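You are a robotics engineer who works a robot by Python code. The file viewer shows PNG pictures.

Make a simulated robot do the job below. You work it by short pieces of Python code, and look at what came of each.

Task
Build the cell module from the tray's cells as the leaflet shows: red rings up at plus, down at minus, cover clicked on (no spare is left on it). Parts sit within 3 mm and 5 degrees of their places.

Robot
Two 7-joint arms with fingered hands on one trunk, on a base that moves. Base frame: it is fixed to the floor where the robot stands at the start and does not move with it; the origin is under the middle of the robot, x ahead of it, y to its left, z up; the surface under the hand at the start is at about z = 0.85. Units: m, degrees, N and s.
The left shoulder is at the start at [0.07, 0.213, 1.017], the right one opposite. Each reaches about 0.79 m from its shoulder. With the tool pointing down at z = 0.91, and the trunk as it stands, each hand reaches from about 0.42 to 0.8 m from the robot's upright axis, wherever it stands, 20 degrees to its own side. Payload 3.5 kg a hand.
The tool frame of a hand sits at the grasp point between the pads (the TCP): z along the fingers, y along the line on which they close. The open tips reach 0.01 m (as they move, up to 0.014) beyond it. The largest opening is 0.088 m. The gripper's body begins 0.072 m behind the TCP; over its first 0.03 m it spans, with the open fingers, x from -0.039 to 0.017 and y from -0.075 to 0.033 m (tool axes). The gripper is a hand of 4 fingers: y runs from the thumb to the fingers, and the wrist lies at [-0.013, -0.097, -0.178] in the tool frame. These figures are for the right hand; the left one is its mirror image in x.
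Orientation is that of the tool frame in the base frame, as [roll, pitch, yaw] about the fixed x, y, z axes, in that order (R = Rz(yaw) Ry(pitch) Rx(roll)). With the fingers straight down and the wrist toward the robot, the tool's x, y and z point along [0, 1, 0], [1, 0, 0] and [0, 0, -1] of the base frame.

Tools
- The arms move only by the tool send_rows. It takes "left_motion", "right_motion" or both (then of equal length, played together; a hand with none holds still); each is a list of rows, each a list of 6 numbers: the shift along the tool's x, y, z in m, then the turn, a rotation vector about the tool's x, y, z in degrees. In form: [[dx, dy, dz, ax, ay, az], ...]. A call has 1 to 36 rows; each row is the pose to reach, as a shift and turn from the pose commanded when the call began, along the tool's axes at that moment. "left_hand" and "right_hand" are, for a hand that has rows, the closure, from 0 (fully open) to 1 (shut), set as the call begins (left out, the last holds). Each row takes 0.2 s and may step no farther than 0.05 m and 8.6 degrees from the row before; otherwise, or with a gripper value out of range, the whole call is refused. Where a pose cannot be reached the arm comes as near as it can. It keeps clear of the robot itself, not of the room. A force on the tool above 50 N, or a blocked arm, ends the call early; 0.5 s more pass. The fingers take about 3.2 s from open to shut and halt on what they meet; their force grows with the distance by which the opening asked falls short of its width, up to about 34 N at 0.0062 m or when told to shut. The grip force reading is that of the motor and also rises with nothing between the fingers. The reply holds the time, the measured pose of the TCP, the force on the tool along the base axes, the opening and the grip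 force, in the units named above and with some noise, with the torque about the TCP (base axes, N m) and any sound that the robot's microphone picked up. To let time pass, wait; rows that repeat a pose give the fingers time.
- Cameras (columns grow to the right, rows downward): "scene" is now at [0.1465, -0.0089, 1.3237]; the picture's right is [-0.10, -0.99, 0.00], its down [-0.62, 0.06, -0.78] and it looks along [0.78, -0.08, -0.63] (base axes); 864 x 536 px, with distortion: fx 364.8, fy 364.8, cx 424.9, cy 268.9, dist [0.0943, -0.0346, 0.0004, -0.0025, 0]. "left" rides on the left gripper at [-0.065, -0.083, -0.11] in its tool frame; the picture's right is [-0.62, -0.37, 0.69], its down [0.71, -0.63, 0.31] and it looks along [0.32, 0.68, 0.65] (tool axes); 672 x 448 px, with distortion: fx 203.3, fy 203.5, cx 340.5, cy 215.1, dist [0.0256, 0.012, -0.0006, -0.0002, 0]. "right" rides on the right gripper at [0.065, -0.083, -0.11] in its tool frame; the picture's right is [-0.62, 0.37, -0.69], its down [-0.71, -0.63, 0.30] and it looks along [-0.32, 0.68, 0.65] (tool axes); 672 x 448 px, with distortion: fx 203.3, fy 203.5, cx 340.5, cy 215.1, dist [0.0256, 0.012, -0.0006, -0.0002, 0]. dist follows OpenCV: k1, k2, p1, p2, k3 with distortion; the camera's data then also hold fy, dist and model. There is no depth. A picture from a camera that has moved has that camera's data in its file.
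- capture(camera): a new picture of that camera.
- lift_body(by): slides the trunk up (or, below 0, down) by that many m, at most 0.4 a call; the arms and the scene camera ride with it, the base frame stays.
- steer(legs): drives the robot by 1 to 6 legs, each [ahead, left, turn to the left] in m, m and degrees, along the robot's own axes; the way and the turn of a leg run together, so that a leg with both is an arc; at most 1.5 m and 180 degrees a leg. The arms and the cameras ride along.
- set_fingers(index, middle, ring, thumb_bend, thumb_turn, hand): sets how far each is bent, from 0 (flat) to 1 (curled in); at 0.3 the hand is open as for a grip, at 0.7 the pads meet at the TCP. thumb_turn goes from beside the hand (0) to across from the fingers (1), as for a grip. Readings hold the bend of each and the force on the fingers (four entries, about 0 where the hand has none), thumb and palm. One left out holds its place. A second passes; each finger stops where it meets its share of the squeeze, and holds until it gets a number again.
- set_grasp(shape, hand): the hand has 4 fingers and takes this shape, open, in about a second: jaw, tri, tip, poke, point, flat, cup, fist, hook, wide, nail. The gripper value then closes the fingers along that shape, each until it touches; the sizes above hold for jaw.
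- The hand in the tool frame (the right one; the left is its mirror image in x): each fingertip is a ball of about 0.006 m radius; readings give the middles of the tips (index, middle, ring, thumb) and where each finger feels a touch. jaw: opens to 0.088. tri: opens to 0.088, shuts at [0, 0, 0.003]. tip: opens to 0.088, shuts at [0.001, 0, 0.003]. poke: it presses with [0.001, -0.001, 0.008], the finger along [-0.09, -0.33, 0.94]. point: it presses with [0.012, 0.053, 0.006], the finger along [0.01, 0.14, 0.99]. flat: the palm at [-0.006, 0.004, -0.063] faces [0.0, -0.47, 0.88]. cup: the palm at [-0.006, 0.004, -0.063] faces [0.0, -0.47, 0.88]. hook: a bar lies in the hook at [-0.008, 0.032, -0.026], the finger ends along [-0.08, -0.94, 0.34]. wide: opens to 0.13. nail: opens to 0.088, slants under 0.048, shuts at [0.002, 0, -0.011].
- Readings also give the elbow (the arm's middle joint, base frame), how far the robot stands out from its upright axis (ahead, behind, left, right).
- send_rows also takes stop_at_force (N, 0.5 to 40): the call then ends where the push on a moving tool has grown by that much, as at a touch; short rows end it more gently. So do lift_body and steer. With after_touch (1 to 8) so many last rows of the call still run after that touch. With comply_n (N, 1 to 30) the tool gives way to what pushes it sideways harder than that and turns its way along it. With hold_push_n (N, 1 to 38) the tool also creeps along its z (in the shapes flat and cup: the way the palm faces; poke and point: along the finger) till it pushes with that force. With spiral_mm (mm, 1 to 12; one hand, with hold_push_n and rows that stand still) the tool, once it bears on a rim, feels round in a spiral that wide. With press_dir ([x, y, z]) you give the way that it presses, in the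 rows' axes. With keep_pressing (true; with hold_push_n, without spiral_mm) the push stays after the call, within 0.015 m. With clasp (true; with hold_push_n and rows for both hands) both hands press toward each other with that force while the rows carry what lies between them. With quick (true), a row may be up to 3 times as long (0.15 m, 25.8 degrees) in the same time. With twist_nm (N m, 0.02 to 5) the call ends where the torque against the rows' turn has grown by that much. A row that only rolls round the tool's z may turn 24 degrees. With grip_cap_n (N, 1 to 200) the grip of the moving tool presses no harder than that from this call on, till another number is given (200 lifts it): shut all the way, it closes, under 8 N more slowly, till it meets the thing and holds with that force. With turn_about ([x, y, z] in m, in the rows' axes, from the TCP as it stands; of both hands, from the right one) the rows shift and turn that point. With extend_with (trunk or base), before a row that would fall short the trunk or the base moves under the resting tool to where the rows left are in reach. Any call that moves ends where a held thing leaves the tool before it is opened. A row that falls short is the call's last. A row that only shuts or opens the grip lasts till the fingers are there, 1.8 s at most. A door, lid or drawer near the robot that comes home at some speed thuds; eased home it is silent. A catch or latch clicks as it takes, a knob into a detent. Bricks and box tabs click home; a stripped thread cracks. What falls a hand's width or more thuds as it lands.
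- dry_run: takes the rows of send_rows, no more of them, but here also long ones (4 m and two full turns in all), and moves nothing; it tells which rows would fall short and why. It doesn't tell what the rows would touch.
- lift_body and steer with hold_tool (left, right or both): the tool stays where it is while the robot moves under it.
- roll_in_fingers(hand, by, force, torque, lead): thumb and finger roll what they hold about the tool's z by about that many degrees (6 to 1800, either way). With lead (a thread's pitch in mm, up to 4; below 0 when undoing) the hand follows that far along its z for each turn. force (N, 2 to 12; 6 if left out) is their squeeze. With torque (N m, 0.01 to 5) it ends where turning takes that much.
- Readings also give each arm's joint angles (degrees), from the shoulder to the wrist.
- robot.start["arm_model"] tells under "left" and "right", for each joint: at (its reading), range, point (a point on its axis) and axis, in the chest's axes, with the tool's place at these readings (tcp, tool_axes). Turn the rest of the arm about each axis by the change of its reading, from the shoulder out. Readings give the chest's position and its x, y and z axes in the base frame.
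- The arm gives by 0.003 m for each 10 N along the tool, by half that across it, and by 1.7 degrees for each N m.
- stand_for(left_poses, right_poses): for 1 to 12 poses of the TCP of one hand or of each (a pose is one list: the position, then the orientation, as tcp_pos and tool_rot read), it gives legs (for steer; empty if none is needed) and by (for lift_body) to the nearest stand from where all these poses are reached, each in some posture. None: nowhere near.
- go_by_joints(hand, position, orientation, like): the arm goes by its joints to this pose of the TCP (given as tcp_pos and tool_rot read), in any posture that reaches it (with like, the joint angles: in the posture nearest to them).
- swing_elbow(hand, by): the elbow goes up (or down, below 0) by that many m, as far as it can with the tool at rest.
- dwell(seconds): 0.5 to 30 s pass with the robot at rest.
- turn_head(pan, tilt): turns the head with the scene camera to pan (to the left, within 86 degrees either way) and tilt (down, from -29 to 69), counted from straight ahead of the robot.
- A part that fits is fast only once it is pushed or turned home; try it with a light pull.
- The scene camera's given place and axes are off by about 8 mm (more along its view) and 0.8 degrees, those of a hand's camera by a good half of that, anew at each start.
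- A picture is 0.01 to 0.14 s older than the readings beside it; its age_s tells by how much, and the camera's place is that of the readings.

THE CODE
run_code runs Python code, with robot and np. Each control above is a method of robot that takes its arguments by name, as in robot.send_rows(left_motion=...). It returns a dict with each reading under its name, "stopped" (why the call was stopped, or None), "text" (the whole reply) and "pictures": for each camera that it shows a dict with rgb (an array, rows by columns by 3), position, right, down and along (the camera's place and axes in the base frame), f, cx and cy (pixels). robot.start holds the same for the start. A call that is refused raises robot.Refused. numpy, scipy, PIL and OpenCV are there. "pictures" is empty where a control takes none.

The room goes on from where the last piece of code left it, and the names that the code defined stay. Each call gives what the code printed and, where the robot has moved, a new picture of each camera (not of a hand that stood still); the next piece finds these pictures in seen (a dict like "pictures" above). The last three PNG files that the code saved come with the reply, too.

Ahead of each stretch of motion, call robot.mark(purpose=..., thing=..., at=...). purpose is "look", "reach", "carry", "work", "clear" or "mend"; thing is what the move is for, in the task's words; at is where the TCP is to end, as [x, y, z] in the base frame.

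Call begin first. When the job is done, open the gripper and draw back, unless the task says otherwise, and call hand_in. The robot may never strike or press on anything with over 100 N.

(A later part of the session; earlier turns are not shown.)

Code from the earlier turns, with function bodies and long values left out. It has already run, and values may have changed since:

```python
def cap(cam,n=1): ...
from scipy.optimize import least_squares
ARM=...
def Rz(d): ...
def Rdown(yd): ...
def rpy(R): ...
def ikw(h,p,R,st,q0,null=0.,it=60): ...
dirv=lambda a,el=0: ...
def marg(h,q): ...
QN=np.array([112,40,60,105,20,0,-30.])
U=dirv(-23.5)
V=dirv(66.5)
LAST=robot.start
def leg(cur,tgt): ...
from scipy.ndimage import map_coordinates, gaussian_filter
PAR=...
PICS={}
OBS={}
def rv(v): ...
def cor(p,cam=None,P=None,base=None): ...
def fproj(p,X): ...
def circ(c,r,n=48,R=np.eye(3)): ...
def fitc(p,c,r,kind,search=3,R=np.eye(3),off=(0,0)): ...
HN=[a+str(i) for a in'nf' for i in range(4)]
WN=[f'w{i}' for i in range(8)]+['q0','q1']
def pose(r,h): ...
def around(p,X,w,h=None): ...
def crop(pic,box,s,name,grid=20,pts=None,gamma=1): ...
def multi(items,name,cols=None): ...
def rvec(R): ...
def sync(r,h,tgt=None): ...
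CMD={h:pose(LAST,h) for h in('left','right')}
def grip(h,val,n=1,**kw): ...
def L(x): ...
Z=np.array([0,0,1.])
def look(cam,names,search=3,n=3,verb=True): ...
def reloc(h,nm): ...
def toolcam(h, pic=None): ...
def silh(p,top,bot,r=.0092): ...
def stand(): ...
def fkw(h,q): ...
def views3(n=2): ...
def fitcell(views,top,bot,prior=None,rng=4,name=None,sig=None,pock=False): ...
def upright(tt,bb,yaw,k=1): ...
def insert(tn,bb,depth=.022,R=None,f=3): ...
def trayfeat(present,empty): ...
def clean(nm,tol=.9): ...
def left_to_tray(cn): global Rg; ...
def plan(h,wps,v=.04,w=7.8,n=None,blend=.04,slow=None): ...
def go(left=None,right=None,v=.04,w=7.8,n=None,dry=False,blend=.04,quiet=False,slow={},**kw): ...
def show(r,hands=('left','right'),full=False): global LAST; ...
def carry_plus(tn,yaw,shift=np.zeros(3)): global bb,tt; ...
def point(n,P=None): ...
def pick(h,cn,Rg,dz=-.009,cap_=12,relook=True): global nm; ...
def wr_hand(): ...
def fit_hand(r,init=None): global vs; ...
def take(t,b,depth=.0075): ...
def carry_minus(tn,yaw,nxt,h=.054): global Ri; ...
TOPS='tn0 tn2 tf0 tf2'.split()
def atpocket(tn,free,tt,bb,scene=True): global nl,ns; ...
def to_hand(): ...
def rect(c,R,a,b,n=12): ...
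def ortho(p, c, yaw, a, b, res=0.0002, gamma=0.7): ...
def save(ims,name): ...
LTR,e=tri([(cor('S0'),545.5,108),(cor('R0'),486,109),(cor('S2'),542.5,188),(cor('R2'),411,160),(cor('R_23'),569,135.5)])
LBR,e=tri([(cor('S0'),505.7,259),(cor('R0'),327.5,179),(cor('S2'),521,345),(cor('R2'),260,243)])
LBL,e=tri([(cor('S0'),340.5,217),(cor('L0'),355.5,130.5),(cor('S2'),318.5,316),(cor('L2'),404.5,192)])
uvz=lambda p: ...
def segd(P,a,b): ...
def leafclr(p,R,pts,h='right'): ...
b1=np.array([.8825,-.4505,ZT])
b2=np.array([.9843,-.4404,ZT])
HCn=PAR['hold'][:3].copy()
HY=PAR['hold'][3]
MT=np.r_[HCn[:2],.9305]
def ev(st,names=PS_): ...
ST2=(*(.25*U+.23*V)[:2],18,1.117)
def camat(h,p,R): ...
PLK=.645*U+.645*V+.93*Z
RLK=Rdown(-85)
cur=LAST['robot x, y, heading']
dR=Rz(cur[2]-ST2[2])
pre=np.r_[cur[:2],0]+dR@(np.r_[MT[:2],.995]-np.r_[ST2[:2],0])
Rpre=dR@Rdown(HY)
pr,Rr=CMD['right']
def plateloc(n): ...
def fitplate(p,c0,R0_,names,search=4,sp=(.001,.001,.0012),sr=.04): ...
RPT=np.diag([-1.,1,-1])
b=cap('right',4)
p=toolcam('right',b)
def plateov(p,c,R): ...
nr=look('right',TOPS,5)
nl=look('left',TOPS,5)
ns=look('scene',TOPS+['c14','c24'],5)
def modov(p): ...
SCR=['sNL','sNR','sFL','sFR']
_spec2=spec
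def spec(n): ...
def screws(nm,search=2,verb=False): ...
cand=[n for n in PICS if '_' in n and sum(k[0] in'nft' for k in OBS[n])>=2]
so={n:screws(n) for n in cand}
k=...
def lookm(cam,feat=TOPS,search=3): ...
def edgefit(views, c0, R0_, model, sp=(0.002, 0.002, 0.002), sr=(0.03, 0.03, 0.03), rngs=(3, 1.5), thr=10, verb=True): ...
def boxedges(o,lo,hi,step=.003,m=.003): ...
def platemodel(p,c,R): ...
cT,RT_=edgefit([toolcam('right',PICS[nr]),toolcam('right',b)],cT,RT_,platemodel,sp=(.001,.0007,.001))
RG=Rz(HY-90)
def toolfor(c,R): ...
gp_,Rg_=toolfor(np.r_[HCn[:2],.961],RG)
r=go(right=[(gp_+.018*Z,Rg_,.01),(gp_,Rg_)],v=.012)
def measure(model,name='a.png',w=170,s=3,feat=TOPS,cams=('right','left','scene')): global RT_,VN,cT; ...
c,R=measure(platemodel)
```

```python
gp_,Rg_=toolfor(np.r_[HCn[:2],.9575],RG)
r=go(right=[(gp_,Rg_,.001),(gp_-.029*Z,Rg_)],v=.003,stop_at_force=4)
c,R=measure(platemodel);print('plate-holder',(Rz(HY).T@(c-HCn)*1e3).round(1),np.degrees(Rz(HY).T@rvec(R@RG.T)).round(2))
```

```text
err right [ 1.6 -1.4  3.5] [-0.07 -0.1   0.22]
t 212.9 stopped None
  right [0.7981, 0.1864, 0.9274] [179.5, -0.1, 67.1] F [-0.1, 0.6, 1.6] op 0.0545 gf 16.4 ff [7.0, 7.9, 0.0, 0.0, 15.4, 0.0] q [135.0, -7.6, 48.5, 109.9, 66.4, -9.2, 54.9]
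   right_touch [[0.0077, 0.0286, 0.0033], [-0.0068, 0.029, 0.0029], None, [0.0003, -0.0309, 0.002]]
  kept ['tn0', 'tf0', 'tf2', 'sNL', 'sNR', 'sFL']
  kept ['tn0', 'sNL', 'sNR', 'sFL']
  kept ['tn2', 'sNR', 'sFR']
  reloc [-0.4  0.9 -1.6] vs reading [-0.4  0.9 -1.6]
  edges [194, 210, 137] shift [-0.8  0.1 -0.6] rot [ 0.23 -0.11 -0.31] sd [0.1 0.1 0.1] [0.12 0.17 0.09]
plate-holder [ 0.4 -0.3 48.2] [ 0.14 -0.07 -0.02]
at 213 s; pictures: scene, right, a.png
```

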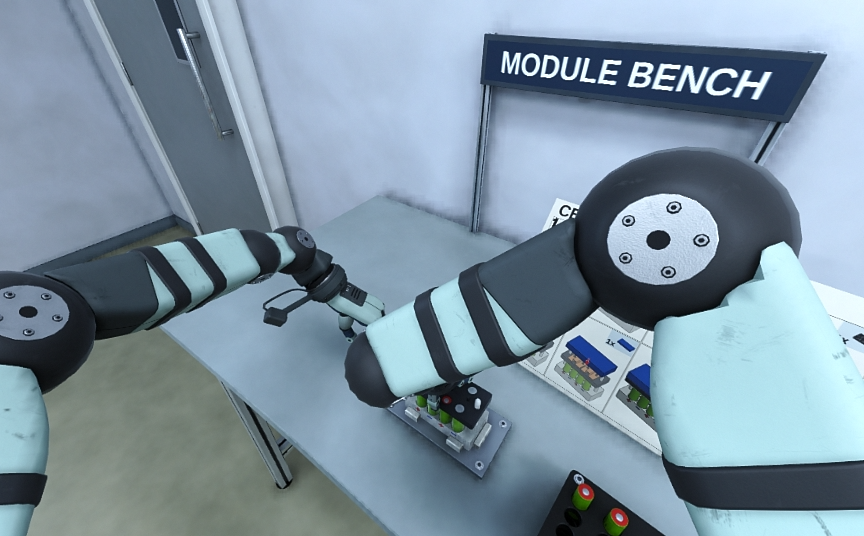

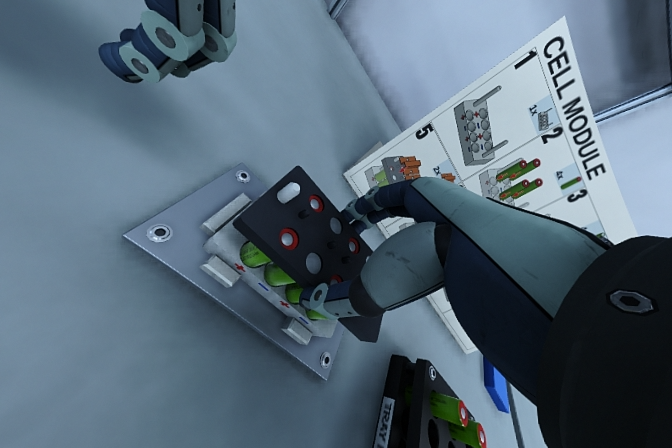

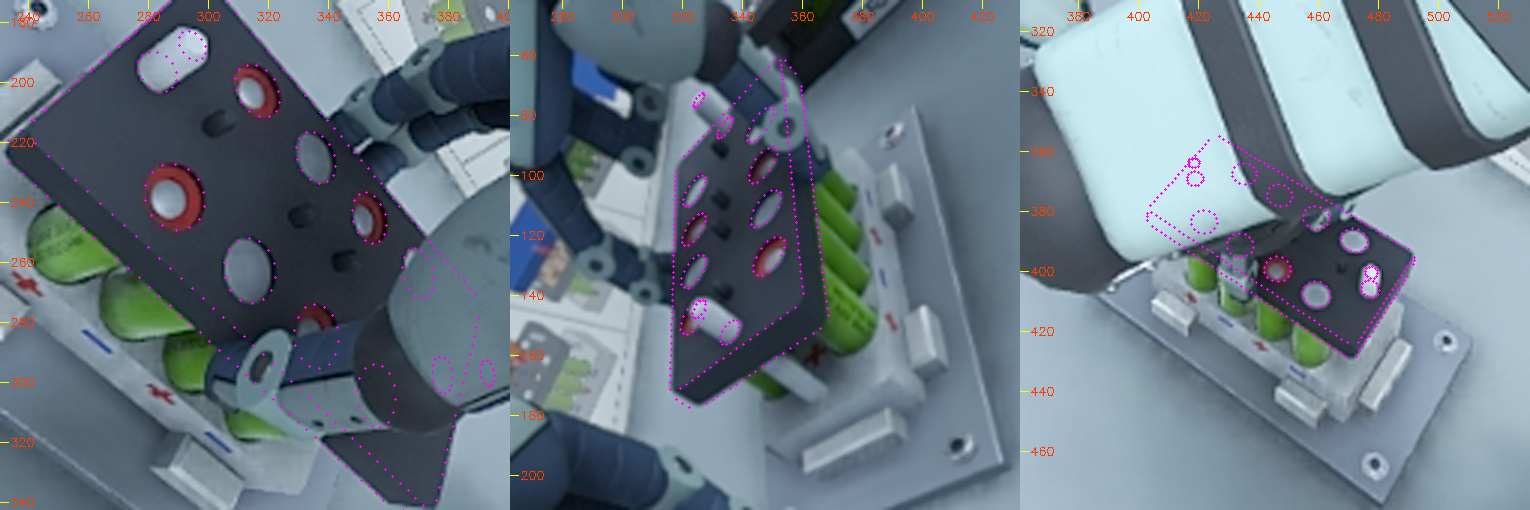

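```python
robot.mark(purpose='work',thing='top plate',at=L(CMD['right'][0]))
pr,Rr=CMD['right'];r=go(right=[(pr-.003*Z,Rr)],v=.0015,stop_at_force=6)
robot.mark(purpose='clear',thing='top plate',at=L(pr+.07*Z))
r=grip('right',0.2)
VN=[lookm(c_,[]) for c_ in('right','left','scene')];reloc('right',VN[0])
c,R=edgefit([cor(n) for n in VN],c,R,platemodel);print('plate-holder',(Rz(HY).T@(c-HCn)*1e3).round(1),np.degrees(Rz(HY).T@rvec(R@RG.T)).round(2));PLT=c.copy()
def simpath(h,ps,null=0.0):
    q=np.array(LAST[h+'_joint angles'],float);o=[]
    for p,R in ps:
        q,e,pts=ikw(h,p,R,stand(),q,null,10 if null else 30);o.append((leafclr(p,R,pts,h),e,marg(h,q)))
    o=np.array(o);print('  leaf',(o[:,0]*1e3).round(),'maxerr',o[:,1].max().round(4),'marg',o[:,2].min().round(),'q',q.round(),'elbow',uvz(pts[3]));return o
RB1=Rdown(-39);pr,Rr=CMD['right']
WR=[(pr+.07*Z,Rr,.03),(.70*U-.13*V+.99*Z,RB1,.12),(b1+.085*Z-.02*V-.015*U,RB1,.05),(b1+.045*Z,RB1)]
for nl_ in(0,.3):simpath('right',plan('right',WR,.045),nl_)
go(right=WR,v=.045,dry=True)
```

```text
err right [ 0.6 -1.   4.5] [0.27 0.15 0.03]
t 214.6 stopped stopped in row 4 (right hand): the force on the tool changed by as much as was asked; the commanded pose now lies on the row's line, as far along as the tool got
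  right [0.7983, 0.1863, 0.9273] [179.8, -0.2, 67.2] F [-0.7, -0.2, 0.9] op 0.0543 gf 16.0 ff [7.1, 7.9, 0.1, 0.0, 15.3, 0.0] q [135.0, -7.5, 48.5, 109.8, 66.4, -9.2, 54.8]
   right_touch [[0.007, 0.0284, 0.0028], [-0.0076, 0.0282, 0.0029], None, [0.0003, -0.0306, 0.0024]]
  err right [-0.5 -1.1 -1.5] [-0.17 -0.15 -0.  ]
t 216.1 stopped None
  right [0.7978, 0.1852, 0.9258] [179.6, -0.1, 67.2] F [0.4, 0.4, 0.7] op 0.0706 gf 0.1 ff [0.0, 0.0, 0.0, 0.0, 0.0, 0.0] q [134.9, -7.8, 48.5, 109.7, 66.4, -9.1, 55.0]
   left_mean force [0.16, -0.3, 0.0]
   right_mean force [-0.06, 0.05, 0.53]
  tips [[0.0065, 0.041, 0.0027], [-0.007, 0.0408, 0.0028], [-0.0206, -0.0058, -0.0483], [0.0009, -0.0419, 0.0033]]
  kept ['sNL', 'sNR', 'sFL']
  kept ['sNL', 'sNR', 'sFL']
  kept ['sNR', 'sFR']
  reloc [-0.7 -0.  -1.3] vs reading [-0.5  0.5 -0.5]
  edges [188, 221, 142] shift [-0.  -0.2 -0.1] rot [-0.01  0.18  0.02] sd [0.1 0.1 0.1] [0.11 0.17 0.09]
plate-holder [ 0.5 -0.5 48.2] [0.05 0.09 0.  ]
  leaf [140. 158. 160. 152. 144. 137. 129. 121. 114. 106.  98.  99. 114. 139. 162. 171. 156. 122.  84.  53.  34.  31.  33.  35.  36.] maxerr 0.1371 marg 0.0 q [139.  40. -56.  84. -16.  -4.   6.] elbow [0.701 0.064 1.266]
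  leaf [140. 158. 160. 152. 144. 137. 129. 121. 114. 106.  98.  99. 114. 139. 162. 171. 156. 122.  84.  53.  34.  31.  33.  35.  36.] maxerr 0.1371 marg 0.0 q [121.  33. -69.  81. -38.   3.  24.] elbow [0.725 0.121 1.229]
25 rows: right hand would fall short: row 6, 7, 8, 9, 10, 11, 12, 13, 14, 15, 16, 17, 18, 19, 20, 21, 22, 23, 24, 25 (row 6: joint 4 at its end (1 is at the shoulder); short by 0.009 m and 0.0 degrees; another posture of the arm reaches the last pose; with extend_with the robot looks for a place from which the rows are in reach)
at 216 s; pictures: scene, right
```

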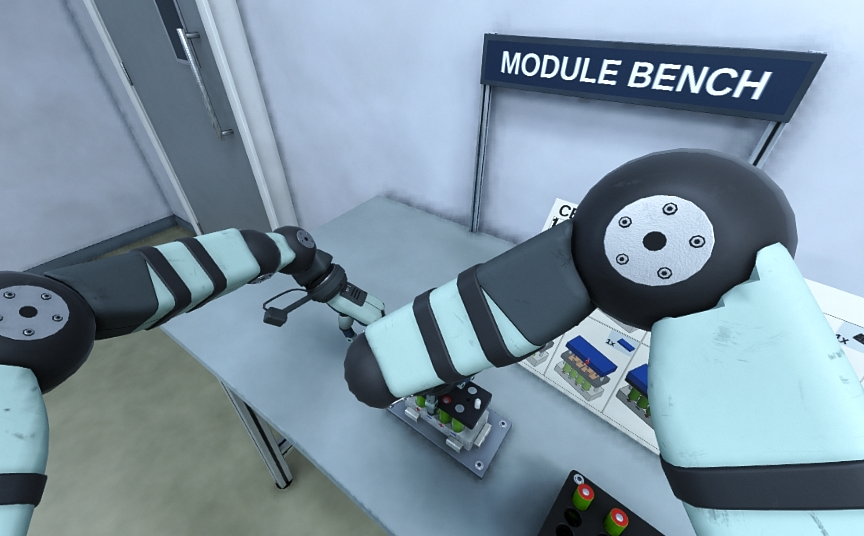

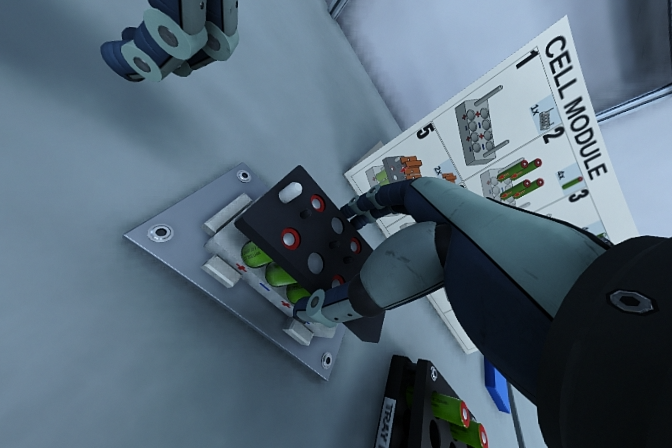

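```python
def Rp_(yaw,pitch):return Rdown(yaw)@rv(np.radians([pitch,0,0]))
print(Rp_(0,20)@[-.013,-.097,-.178])
for uu,zz,yw,pt in[(.76,1.03,-25,0),(.75,1.02,0,0),(.75,1.02,-25,15),(.74,1.01,-25,28),(.75,1.02,20,0)]:
    Rm=Rp_(yw,pt)
    WR=[(pr+.07*Z,Rr,.03),(uu*U+.28*V+zz*Z,Rm,.08),(uu*U-.12*V+zz*Z,Rm,.1),(b1+.085*Z-.02*V-.015*U,RB1,.05),(b1+.045*Z,RB1)]
    print(uu,zz,yw,pt);simpath('right',plan('right',WR,.045),.3);go(right=WR,v=.045,dry=True)
```

```text
[-0.0303 -0.013   0.2004]
0.76 1.03 -25 0
  leaf [140. 157. 152. 135. 118. 100.  85.  74.  66.  61.  56.  52.  56.  80. 113. 141. 147. 131.  89.  53.  34.  31.  33.  35.  36.] maxerr 0.1475 marg 0.0 q [121.  33. -69.  81. -38.   3.  24.] elbow [0.725 0.121 1.23 ]
25 rows: right hand would fall short: row 9, 10, 11, 12, 13, 14, 15, 16, 17, 18, 19, 20, 21, 22, 23, 24, 25 (row 9: joint 1, 5 at its end (1 is at the shoulder); short by 0.01 m and 0.0 degrees; another posture of the arm reaches the last pose; with extend_with the robot looks for a place from which the rows are in reach)
0.75 1.02 0 0
  leaf [140. 157. 153. 136. 120. 103.  90.  80.  72.  68.  63.  58.  59.  80. 110. 135. 144. 133. 106.  62.  36.  32.  33.  35.  36.] maxerr 0.1862 marg 0.0 q [121.  33. -68.  82. -37.   2.  23.] elbow [0.725 0.12  1.231]
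25 rows: right hand would fall short: row 9, 10, 11, 12, 13, 14, 15, 16, 17, 18, 19, 20, 21, 22, 23, 24, 25 (row 9: joint 1, 4, 5 at its end (1 is at the shoulder); short by 0.03 m and 1.0 degrees; another posture of the arm reaches the last pose; with extend_with the robot looks for a place from which the rows are in reach)
0.75 1.02 -25 15
  leaf [140. 157. 152. 134. 116.  99.  84.  73.  66.  61.  56.  52.  59.  52. 118. 145. 144. 123.  85.  52.  34.  31.  33.  35.  36.] maxerr 0.1422 marg 0.0 q [121.  33. -68.  82. -38.   2.  23.] elbow [0.725 0.12  1.231]
25 rows: right hand would fall short: row 9, 10, 11, 12, 13, 14, 15, 16, 17, 18, 19, 20, 21, 22, 23, 24, 25 (row 9: joint 1, 5 at its end (1 is at the shoulder); short by 0.009 m and 0.0 degrees; another posture of the arm reaches the last pose; with extend_with the robot looks for a place from which the rows are in reach)
0.74 1.01 -25 28
  leaf [140. 157. 151. 133. 116.  99.  85.  75.  68.  63.  59.  54.  60.  91. 123. 144. 143. 115.  81.  52.  34.  32.  33.  35.  36.] maxerr 0.1015 marg 0.0 q [121.  33. -68.  82. -37.   2.  23.] elbow [0.725 0.12  1.231]
25 rows: right hand would fall short: row 10, 11, 12, 13, 14, 15, 16, 17, 18, 19, 20, 21, 22, 23, 24, 25 (row 10: joint 1, 5 at its end (1 is at the shoulder); short by 0.044 m and 0.0 degrees; another posture of the arm reaches the last pose; with extend_with the robot looks for a place from which the rows are in reach)
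0.75 1.02 20 0
  leaf [140. 157. 154. 139. 124. 110.  97.  87.  80.  75.  70.  65.  61.  72.  98. 123. 135. 138. 133. 125.  99.  64.  37.  32.  33.  35.  36.] maxerr 0.1638 marg 0.0 q [103.  98.  84.  75.  64.  23. -63.] elbow [ 0.639 -0.108  1.112]
27 rows: right hand would fall short: row 9, 10, 11, 12, 13, 14, 15, 16, 17, 18, 19, 20, 21, 22, 23, 24, 25, 26, 27 (row 9: joint 1, 5 at its end (1 is at the shoulder); short by 0.021 m and 1.0 degrees; another posture of the arm reaches the last pose; with extend_with the robot looks for a place from which the rows are in reach)
at 216 s; pictures: scene
```

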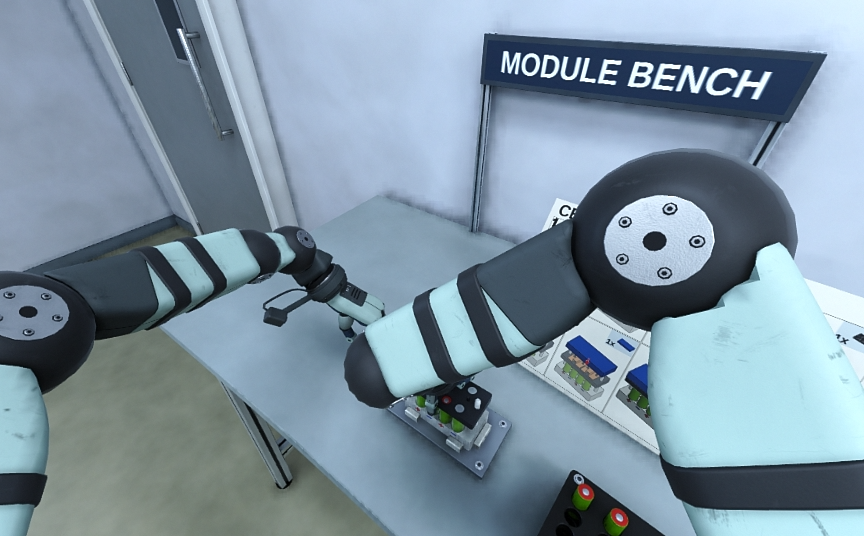

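```python
def fkv(h,Q,st):
    m=ARM[h];n=len(Q);R=np.tile(Rz(st[2]),(n,1,1));t=np.tile([st[0],st[1],st[3]],(n,1)).astype(float);pts=[]
    for i in range(7):
        pts.append(R@m['pt'][i]+t);a=m['ax'][i];K=np.array([[0,-a[2],a[1]],[a[2],0,-a[0]],[-a[1],a[0],0]]);th=np.radians(Q[:,i]-m['at'][i])[:,None,None]
        Ri=np.eye(3)+np.sin(th)*K+(1-np.cos(th))*(K@K);ti=m['pt'][i]-Ri@m['pt'][i];t=np.einsum('nij,nj->ni',R,ti)+t;R=R@Ri
    return R@m['tcp']+t,R@m['R'],np.stack(pts,1)
e1=(LTR-LBR);l1=np.linalg.norm(e1);e1=e1/l1;e2=LBL-LBR;e2-=e1*(e2@e1);l2=np.linalg.norm(e2);e2/=l2;e3=np.cross(e1,e2)
def dleaf(P):
    d=P-LBR;a=d@e1;b=d@e2;return np.sqrt((a-np.clip(a,0,l1))**2+(b-np.clip(b,0,l2))**2+(d@e3)**2)
def dbox(P,c,yaw,hx,hy,top):
    d=(P-c)@Rz(yaw);return np.linalg.norm(np.stack([np.maximum(abs(d[...,0])-hx,0),np.maximum(abs(d[...,1])-hy,0),np.maximum(P[...,2]-top,0)],-1),axis=-1)
HS=np.array([[.065,-.088,-.117,.027],[0,0,-.08,.045],[-.005,-.04,-.11,.045],[0,.035,-.04,.03],[0,.025,-.01,.02],[0,-.025,-.02,.025],[0,0,0,.028]])
def spheres(p,R,pts,extra=None):
    S=HS if extra is None else np.r_[HS,extra];P=[p[:,None]+np.einsum('nij,kj->nki',R,S[:,:3])];r=list(S[:,3])
    for a,b,rr,k in((1,3,.06,5),(3,4,.048,6),(4,5,.042,2),(5,6,.04,2)):
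        for t in np.linspace(0,1,k):P.append((pts[:,a]*(1-t)+pts[:,b]*t)[:,None]);r.append(rr)
    return np.concatenate(P,1),np.array(r)
def optpath(qa,qb,st,via,N=14,extra=None,tiltw=1.,lc=.05):
    rng_=ARM['right']['rng'];K=np.array([qa]+via+[qb]);Q0=np.stack([np.interp(np.linspace(0,1,N),np.linspace(0,1,len(K)),K[:,j]) for j in range(7)],1)
    def f(x,rep=False):
        Q=np.vstack([qa,x.reshape(-1,7),qb]);p,R,pts=fkv('right',Q,st);P,r=spheres(p,R,pts,extra);mg=np.minimum(Q-rng_[:,0],rng_[:,1]-Q)
        dl=dleaf(P)-r;dt=np.minimum(np.minimum(dbox(P,PAR['tray'][:3],-28,.075,.06,.925),dbox(P,HCn,HY,.035,.065,.95)),P[...,2]-.875)-r
        if rep:print('  margins',mg.min(0).round(),'leaf',(dl.min(1)*1e3).round(),'other',(dt.min(1)*1e3).round());return Q,p,R
        return np.concatenate([np.diff(Q,axis=0).ravel()/12,np.diff(p,axis=0).ravel()/.04,np.diff(p,2,axis=0).ravel()/.02,np.diff(R,axis=0).ravel()/.15,np.diff(R,2,axis=0).ravel()/.1,np.maximum(0,18-mg).ravel()/3,np.maximum(0,lc-dl).ravel()/.006,np.maximum(0,.025-dt).ravel()/.006,tiltw*(1+R[:,2,2])])
    s=least_squares(f,Q0[1:-1].ravel(),max_nfev=60,x_scale=10.);print('  cost',round(s.cost,1));return f(s.x,True)
for dz in(0,.08,.15):
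    st=list(stand());st[3]+=dz;print('trunk',dz,ev(st))
    qa=ikw('right',pr+.05*Z,Rr,st,LAST['right_joint angles'],.5)[0];qb=ikw('right',b1+.06*Z-.01*V,RB1,st,QN,1.)[0];qm=ikw('right',.74*U+.05*V+.95*Z,Rdown(20),st,QN,1.)[0]
    Q,p,R=optpath(qa,qb,st,[qm])
    for i in range(0,14,2):print('   ',uvz(p[i]),'yaw',np.degrees(np.arctan2(R[i][1,1],R[i][0,1])).round(),'z',uvz(R[i][:,2]).round(2),Q[i].round())
    if dz==0:go(right=[(p[i],R[i],.03) for i in range(14)],v=.045,dry=True)
```

```text
trunk 0 plateP:15/135 plateUp:17/165 b1:28/50 b1P:31/174 b2:44/13 b2x:-102/83 b2P:18/138 cov:25/73
  cost 76.7
  margins [ 28.  16.  28.  17.  17.  92. 106.] leaf [167. 138. 109.  83.  63.  52.  49.  49.  48.  46.  53.  83.  49.  38.] other [ -3.  24.  56.  87. 124. 151. 155. 155. 155. 155. 124.  84.  45.   8.]
    [0.657 0.488 0.975] yaw -23.0 z [ 0.01  0.   -1.  ] [142.  -6.  50. 109.  66. -16.  51.]
    [0.738 0.438 1.019] yaw -11.0 z [-0.11  0.25 -0.96] [141.  34.  55. 121.  66.   3.  26.]
    [0.792 0.358 1.043] yaw -4.0 z [-0.16  0.47 -0.87] [131.  73.  73. 125.  67.   7.  -6.]
    [0.809 0.235 1.066] yaw -3.0 z [-0.12  0.59 -0.8 ] [114. 103. 102. 127.  67.  -5. -28.]
    [0.802 0.094 1.073] yaw -11.0 z [ 0.02  0.56 -0.83] [100. 126. 119. 125.  66. -16. -42.]
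    [ 0.848 -0.01   1.027] yaw -22.0 z [ 0.11  0.4  -0.91] [ 94. 129. 113. 112.  66.  -7. -56.]
    [ 0.941 -0.06   0.948] yaw -32.0 z [ 0.07  0.15 -0.99] [ 98. 111.  99.  90.  67.  14. -64.]
23 rows: every row is in reach
trunk 0.08 plateP:12/135 plateUp:14/165 b1:46/50 b1P:32/174 b2:39/9 b2x:-111/72 b2P:14/138 cov:37/73
  cost 71.8
  margins [ 40.  13.  40.  16.  17.  97. 110.] leaf [167. 141. 114.  88.  68.  54.  49.  49.  47.  46.  58.  82.  48.  38.] other [ -3.  24.  47.  74. 111. 133. 144. 150. 153. 140. 114.  81.  45.   8.]
    [0.657 0.488 0.975] yaw -23.0 z [ 0.01  0.   -1.  ] [130. -10.  46. 109.  66.  -5.  57.]
    [0.726 0.432 1.017] yaw -15.0 z [-0.18  0.19 -0.96] [129.  32.  55. 121.  66.   9.  31.]
    [0.772 0.348 1.034] yaw -7.0 z [-0.3   0.36 -0.88] [121.  71.  71. 125.  67.   9.  -0.]
    [0.787 0.229 1.05 ] yaw -5.0 z [-0.31  0.47 -0.82] [106. 102.  94. 127.  67.  -3. -24.]
    [0.78  0.092 1.056] yaw -12.0 z [-0.2   0.47 -0.86] [ 94. 125. 107. 126.  67. -13. -40.]
    [ 0.831 -0.011  1.017] yaw -23.0 z [-0.08  0.35 -0.93] [ 93. 127. 100. 112.  65.  -4. -55.]
    [ 0.932 -0.062  0.948] yaw -33.0 z [-0.02  0.14 -0.99] [ 95. 111.  85.  89.  56.  12. -62.]
trunk 0.15 plateP:10/135 plateUp:11/165 b1:63/50 b1P:37/174 b2:13/9 b2x:-123/74 b2P:12/138 cov:48/73
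  cost 68.7
  margins [ 50.  11.  66.  16.  17. 102. 112.] leaf [167. 148. 123.  97.  74.  57.  49.  48.  45.  49.  70.  80.  47.  38.] other [-3. 22. 28. 52. 54. 50. 48. 59. 71. 63. 51. 38. 24.  8.]
    [0.657 0.488 0.975] yaw -23.0 z [ 0.01  0.   -1.  ] [118. -12.  43. 104.  66.   3.  60.]
    [0.7   0.41  1.004] yaw -21.0 z [-0.26  0.08 -0.96] [118.  26.  51. 119.  66.  10.  39.]
    [0.724 0.313 0.988] yaw -18.0 z [-0.44  0.18 -0.88] [111.  63.  60. 125.  66.  12.  12.]
    [0.724 0.195 0.972] yaw -16.0 z [-0.52  0.26 -0.81] [ 99.  95.  72. 128.  67.   6. -15.]
    [0.721 0.07  0.974] yaw -22.0 z [-0.45  0.3  -0.84] [ 91. 120.  81. 127.  66.   3. -36.]
    [ 0.8   -0.021  0.954] yaw -29.0 z [-0.29  0.24 -0.93] [ 90. 121.  78. 108.  56.   6. -52.]
    [ 0.92  -0.07   0.927] yaw -36.0 z [-0.09  0.11 -0.99] [ 92. 106.  67.  84.  41.  11. -58.]
at 216 s; pictures: scene
```

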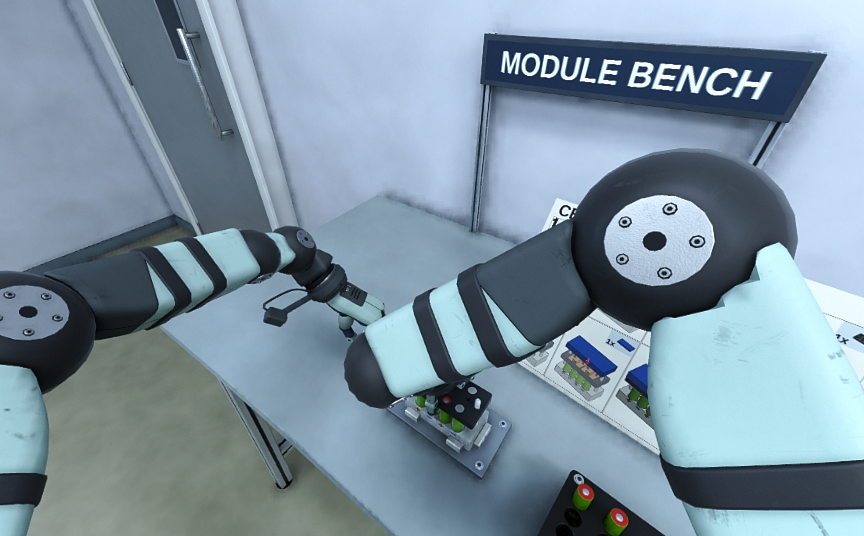

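```python
st=stand();qa=ikw('right',pr+.05*Z,Rr,st,LAST['right_joint angles'],.5)[0];qb=ikw('right',b1+.065*Z-.008*V,RB1,st,QN,1.)[0];qm=ikw('right',.74*U+.05*V+.95*Z,Rdown(20),st,QN,1.)[0]
Q,p,R=optpath(qa,qb,st,[qm]);QPATH=Q.copy()
WR=[(p[i],R[i],.03 if i else .02) for i in range(14)]+[(b1+.042*Z,RB1)]
robot.mark(purpose='reach',thing='busbar',at=L(b1+.012*Z))
assert go(right=WR,v=.04,dry=True)
r=go(right=WR,v=.04,right_hand=0.74)
nr=look('right',[]);p=cor(nr);print(uvz(np.array(r['right_elbow'])))
crop(p,around(p,[b1],130,130),7,'a.png',10)
save([ortho(p,np.r_[b1[:2],z],-39,.04,.04,.00015) for z in(.8513,.8625)],'b.png')
```

```text
cost 76.2
  margins [ 28.  16.  28.  17.  16.  91. 107.] leaf [167. 138. 110.  84.  64.  52.  49.  49.  49.  46.  50.  79.  49.  34.] other [ -3.  24.  56.  87. 124. 152. 155. 155. 155. 155. 128.  88.  49.  13.]
25 rows: every row is in reach
  err right [-2.7 -0.4  2.5] [-0.2  -0.09 -0.2 ]
t 222.1 stopped None
  right [0.8798, -0.4509, 0.8957] [179.8, 0.1, 50.8] F [0.7, 0.4, 0.7] op 0.0237 gf 0.1 ff [0.0, 0.1, 0.0, 0.0, 0.0, 0.0] q [80.5, 99.0, 101.8, 78.4, 61.2, 20.5, -58.8]
R_78 
[ 0.634 -0.115  1.125]
at 222 s; pictures: scene, right, a.png, b.png
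```

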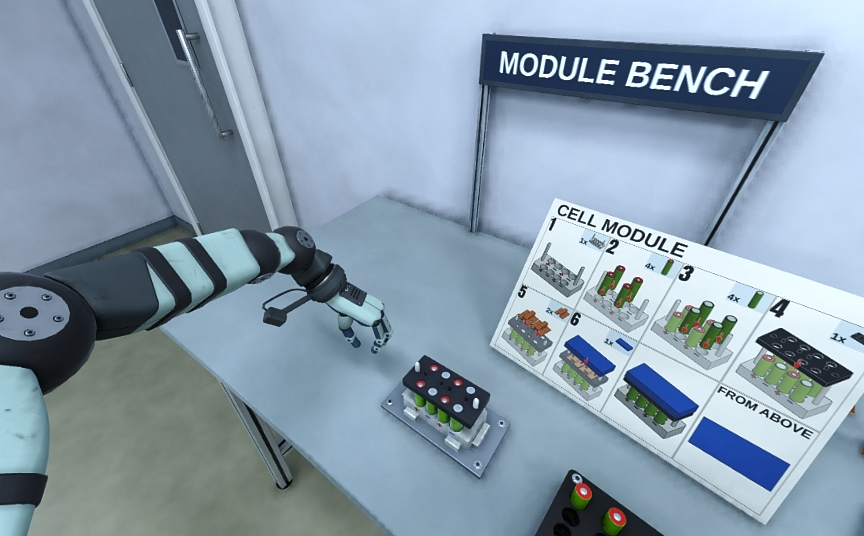

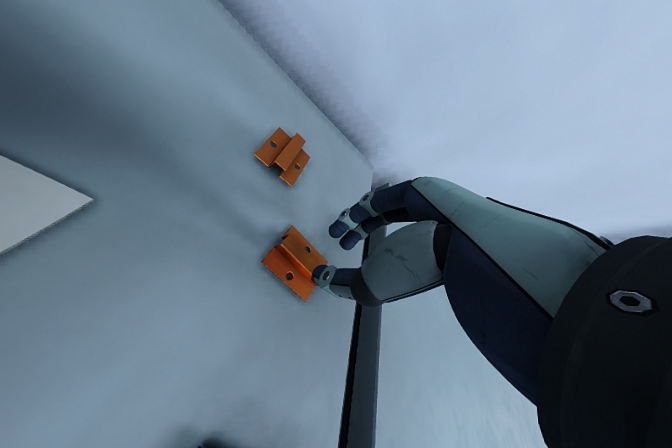

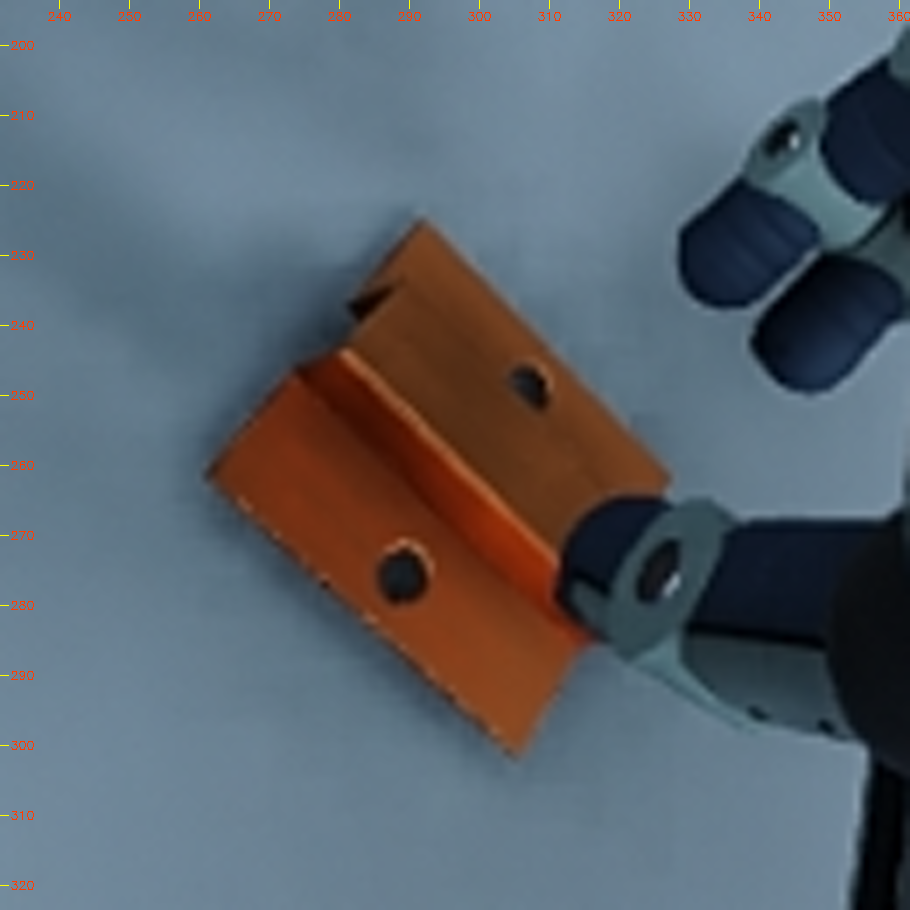

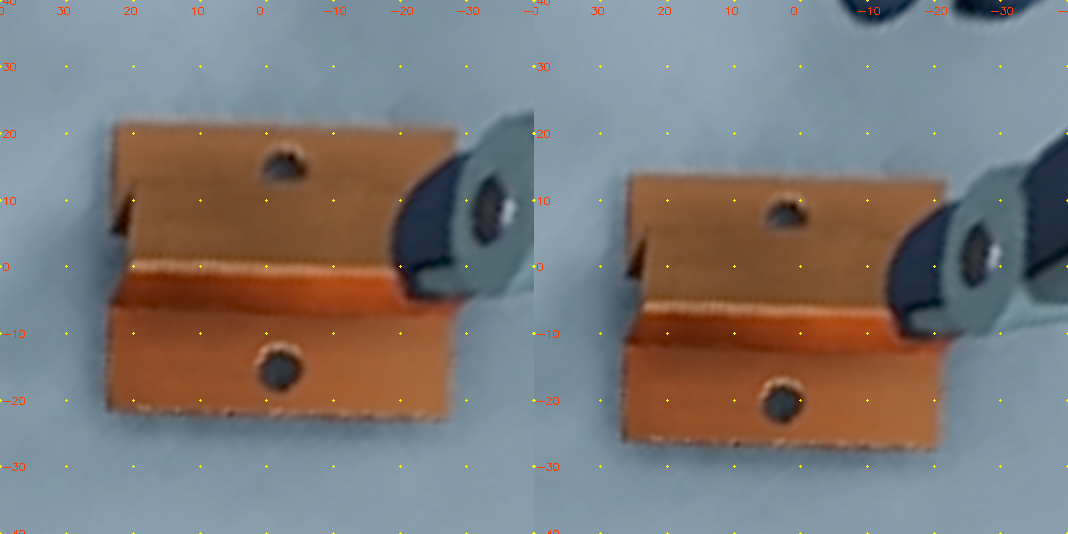

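```python
# busbar frame: x across the bridge, y along it, z=0 on the flange top
BD=dict(a=.0211,b=.0251,w=.006,h=.010,hx=.015,hr=.0033)
def busmodel(p,c,R):
    o=R.T@(p['position']-c);a,b,w,h=BD['a'],BD['b'],BD['w'],BD['h'];X=[];T=[]
    def hid(q):
        t=np.linspace(.004,.2,50)[:,None];P=q+(o-q)*t;return ((abs(P[:,0])<w+.0005)&(abs(P[:,1])<b)&(P[:,2]<h)).any()
    for s in(1,-1):
        for y in np.arange(-b+.002,b-.001,.002):
            X.append([s*a,y,-.0018 if s*o[0]>a else 0]);T.append([0,1,0])
        for x in np.arange(w+.002,a-.001,.0015):
            for s2 in(1,-1):X.append([s2*x,s*b,-.0018 if s*o[1]>b else 0]);T.append([1,0,0])
        for t in np.linspace(0,2*np.pi,14,endpoint=False):
            n=np.array([np.cos(t),np.sin(t),0])
            if n@(o-[s*BD['hx'],0,0])>0:X.append(np.array([s*BD['hx'],0,0])+BD['hr']*n);T.append([-n[1],n[0],0])
    k=[i for i in range(len(X)) if not hid(np.array(X[i]))];X=[X[i] for i in k];T=[T[i] for i in k]
    for s in(1,-1):
        if s*o[0]>w:
            for y in np.arange(-b+.002,b-.001,.004):X.append([s*w,y,h-.0004]);T.append([0,1,0])
        for x in np.arange(-.004,.0041,.002):X.append([x,s*b,h]);T.append([1,0,0])
    return np.array(X,float),np.array(T,float)
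c1,R1_=edgefit([p],np.r_[b1[:2],.8525]-.0017*dirv(51)-.001*dirv(-39),Rz(-40.3),busmodel,sp=(.003,.003,.003),sr=(.003,.003,.05));print(c1,rpy(R1_))
c2,R2_=edgefit([p],np.r_[b2[:2],c1[2]],Rz(59),busmodel,sp=(.004,.004,.0005),sr=(.003,.003,.05),rngs=(4,2,1.5));print(c2,rpy(R2_))
multi([(p,around(p,[c],90,90),7,fproj(p,c+busmodel(p,c,R)[0]@R.T)) for c,R in((c1,R1_),(c2,R2_))],'a.png')
```

```text
edges [107] shift [-0.   0.4  0.7] rot [-0.01  0.01  0.09] sd [0.1 0.3 0.5] [0.17 0.16 0.31]
[ 0.8806 -0.4508  0.8532] [ -0.0164   0.0044 -40.2086]
  edges [113] shift [ 0.2  0.1 -0. ] rot [0.02 0.05 1.46] sd [0.4 0.2 0.4] [0.16 0.16 0.32]
[ 0.9845 -0.4403  0.8532] [ 0.0497  0.005  60.4585]
at 222 s; pictures: a.png
```

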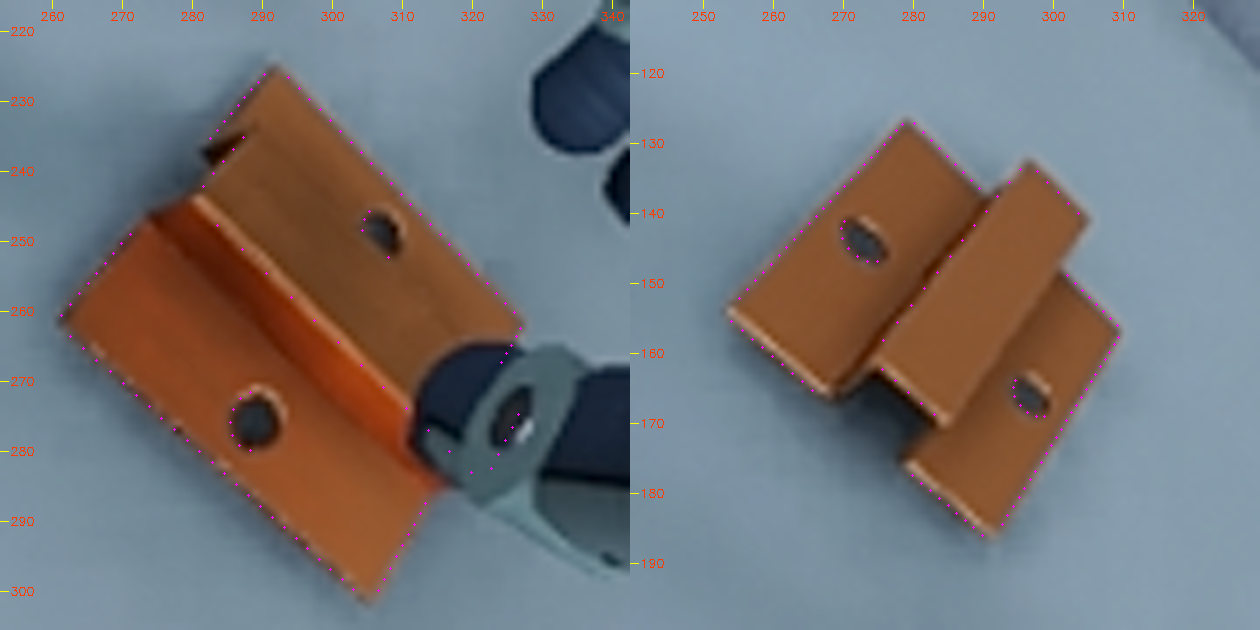

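```python
RB1=Rdown(-40.2);g1=c1-RB1@[.0125,.0003,0]+.0093*Z
r=go(right=[(g1+.012*Z,RB1,.006),(g1,RB1)],v=.006,right_hand=0.79,stop_at_force=2.5)
def busfit(c,R,sp=(.002,.002,.002),sr=(.004,.004,.03),name='a.png'):
    global nr
    nr=look('right',[],verb=False);p=cor(nr);c,R=edgefit([p],c,R,busmodel,sp=sp,sr=sr,rngs=(3,2,1.2));P_,R_=pose(LAST,'right')
    print('  in tool',(R_.T@(c-P_)*1e3).round(1),'axes',(R_.T@R).round(3).tolist())
    crop(p,around(p,[c],130,130),6,name,10,fproj(p,c+busmodel(p,c,R)[0]@R.T),gamma=.7);return c,R
c1,R1_=busfit(c1,R1_);print(r['right_fingertips'])
```

```text
err right [0.8 1.9 0.9] [-0.06 -0.08  0.1 ]
t 225.2 stopped stopped in row 8 (right hand): the force on the tool changed by as much as was asked; the commanded pose now lies on the row's line, as far along as the tool got
  right [0.8731, -0.4582, 0.8634] [179.9, 0.0, 49.9] F [0.2, -1.1, 1.9] op 0.0179 gf 0.0 ff [0.1, 0.1, 0.0, 0.0, 1.6, 0.1] q [78.3, 99.9, 95.4, 78.3, 53.8, 18.6, -57.4]
   right_touch [None, None, None, [0.0032, -0.019, 0.0101]]
  edges [87] shift [0.6 0.2 0.3] rot [-0.03 -0.05 -0.15] sd [0.2 0.3 0.5] [0.22 0.21 0.33]
  in tool [11.1  1.2  9.9] axes [[-0.005, 1.0, 0.0], [1.0, 0.005, 0.001], [0.001, 0.0, -1.0]]
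[[0.0073, 0.015, 0.0022], [-0.0072, 0.0141, 0.0028], [-0.0207, -0.0055, -0.046], [0.0004, -0.0156, 0.0032]]
at 225 s; pictures: scene, right, a.png
```

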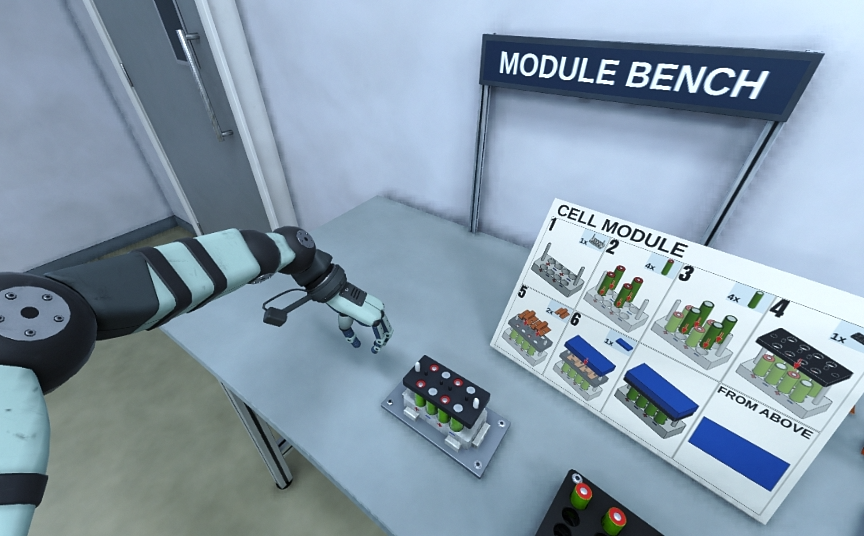

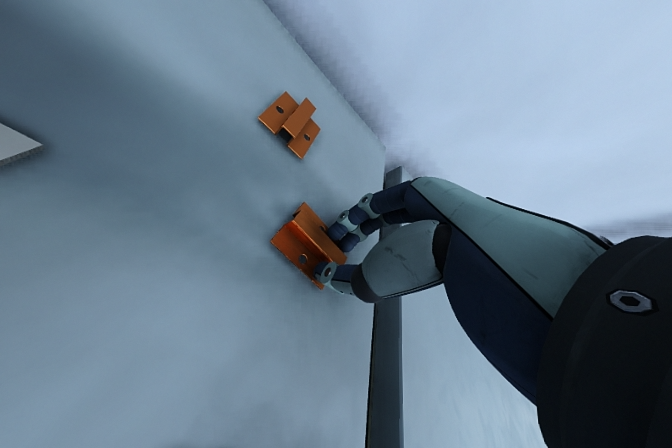

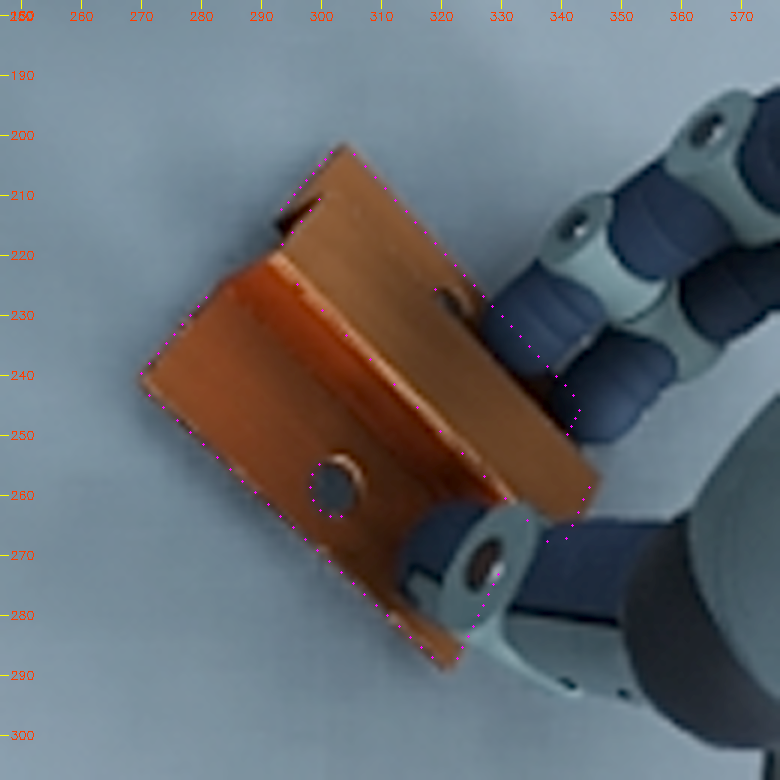

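```python
r=grip('right',0.955,grip_cap_n=11)
c1,R1_=busfit(c1,R1_,sr=(.02,.02,.03),name='b.png')
ff=r['right_finger forces']
if min(ff[0],ff[1])>1 and ff[4]>3:
    robot.mark(purpose='carry',thing='busbar',at=L(PLT+.0225*dirv(HY+90)+.011*dirv(HY)+.012*Z))
    P0,R0c=pose(r,'right');cT,RT_=R0c.T@(c1-P0),R0c.T@R1_
    pr,Rr=CMD['right'];r=go(right=[(pr+.016*Z,Rr)],v=.008)
    P_,R_=pose(r,'right');c1,R1_=busfit(P_+R_@cT,R_@RT_,sp=(.001,.001,.001),sr=(.06,.06,.03))
```

```text
err right [ 0.   0.1 -0.5] [0. 0. 0.]
t 226.5 stopped None
  right [0.8731, -0.4581, 0.8629] [179.9, 0.0, 49.9] F [0.9, 0.6, 1.1] op 0.0095 gf 11.2 ff [4.9, 4.5, 0.0, 0.0, 10.6, 0.0] q [78.3, 99.9, 95.4, 78.4, 53.7, 18.6, -57.3]
   left_mean force [-0.12, -0.27, 0.04]
   right_mean force [-0.18, 0.17, 1.64]
   right_touch [[0.0082, 0.0075, 0.003], [-0.0081, 0.0063, 0.0025], None, [0.0003, -0.0059, 0.0029]]
  tips [[0.0069, 0.0103, 0.0031], [-0.0078, 0.01, 0.0025], [-0.0209, -0.006, -0.0505], [-0.0003, -0.0105, 0.0021]]
  edges [80] shift [ 1.5 -1.3 -0.1] rot [ 0.07 -0.02 -0.5 ] sd [0.2 0.4 0.5] [0.59 0.43 0.41]
  in tool [11.   3.3  9.5] axes [[-0.013, 1.0, -0.001], [1.0, 0.013, 0.001], [0.001, -0.001, -1.0]]
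  err right [ 0.2 -1.5 -0.7] [0. 0. 0.]
t 227.8 stopped None
  right [0.8733, -0.4596, 0.8785] [179.9, 0.0, 49.9] F [0.3, 1.0, -1.1] op 0.0094 gf 10.7 ff [4.7, 4.6, 0.0, 0.1, 9.7, 0.0] q [79.8, 100.1, 97.9, 78.2, 57.3, 19.3, -58.3]
   right_touch [[0.0085, 0.0068, 0.0028], [-0.0075, 0.0055, 0.0032], None, [0.0006, -0.0057, 0.0029]]
  edges [89] shift [-0.3  0.3 -1.6] rot [-2.    2.35  0.07] sd [0.2 0.4 0.5] [0.72 0.5  0.44]
  in tool [11.1  2.9 11.1] axes [[-0.012, 0.999, 0.052], [1.0, 0.012, 0.01], [0.01, 0.052, -0.999]]
at 228 s; pictures: scene, right, b.png, a.png
```

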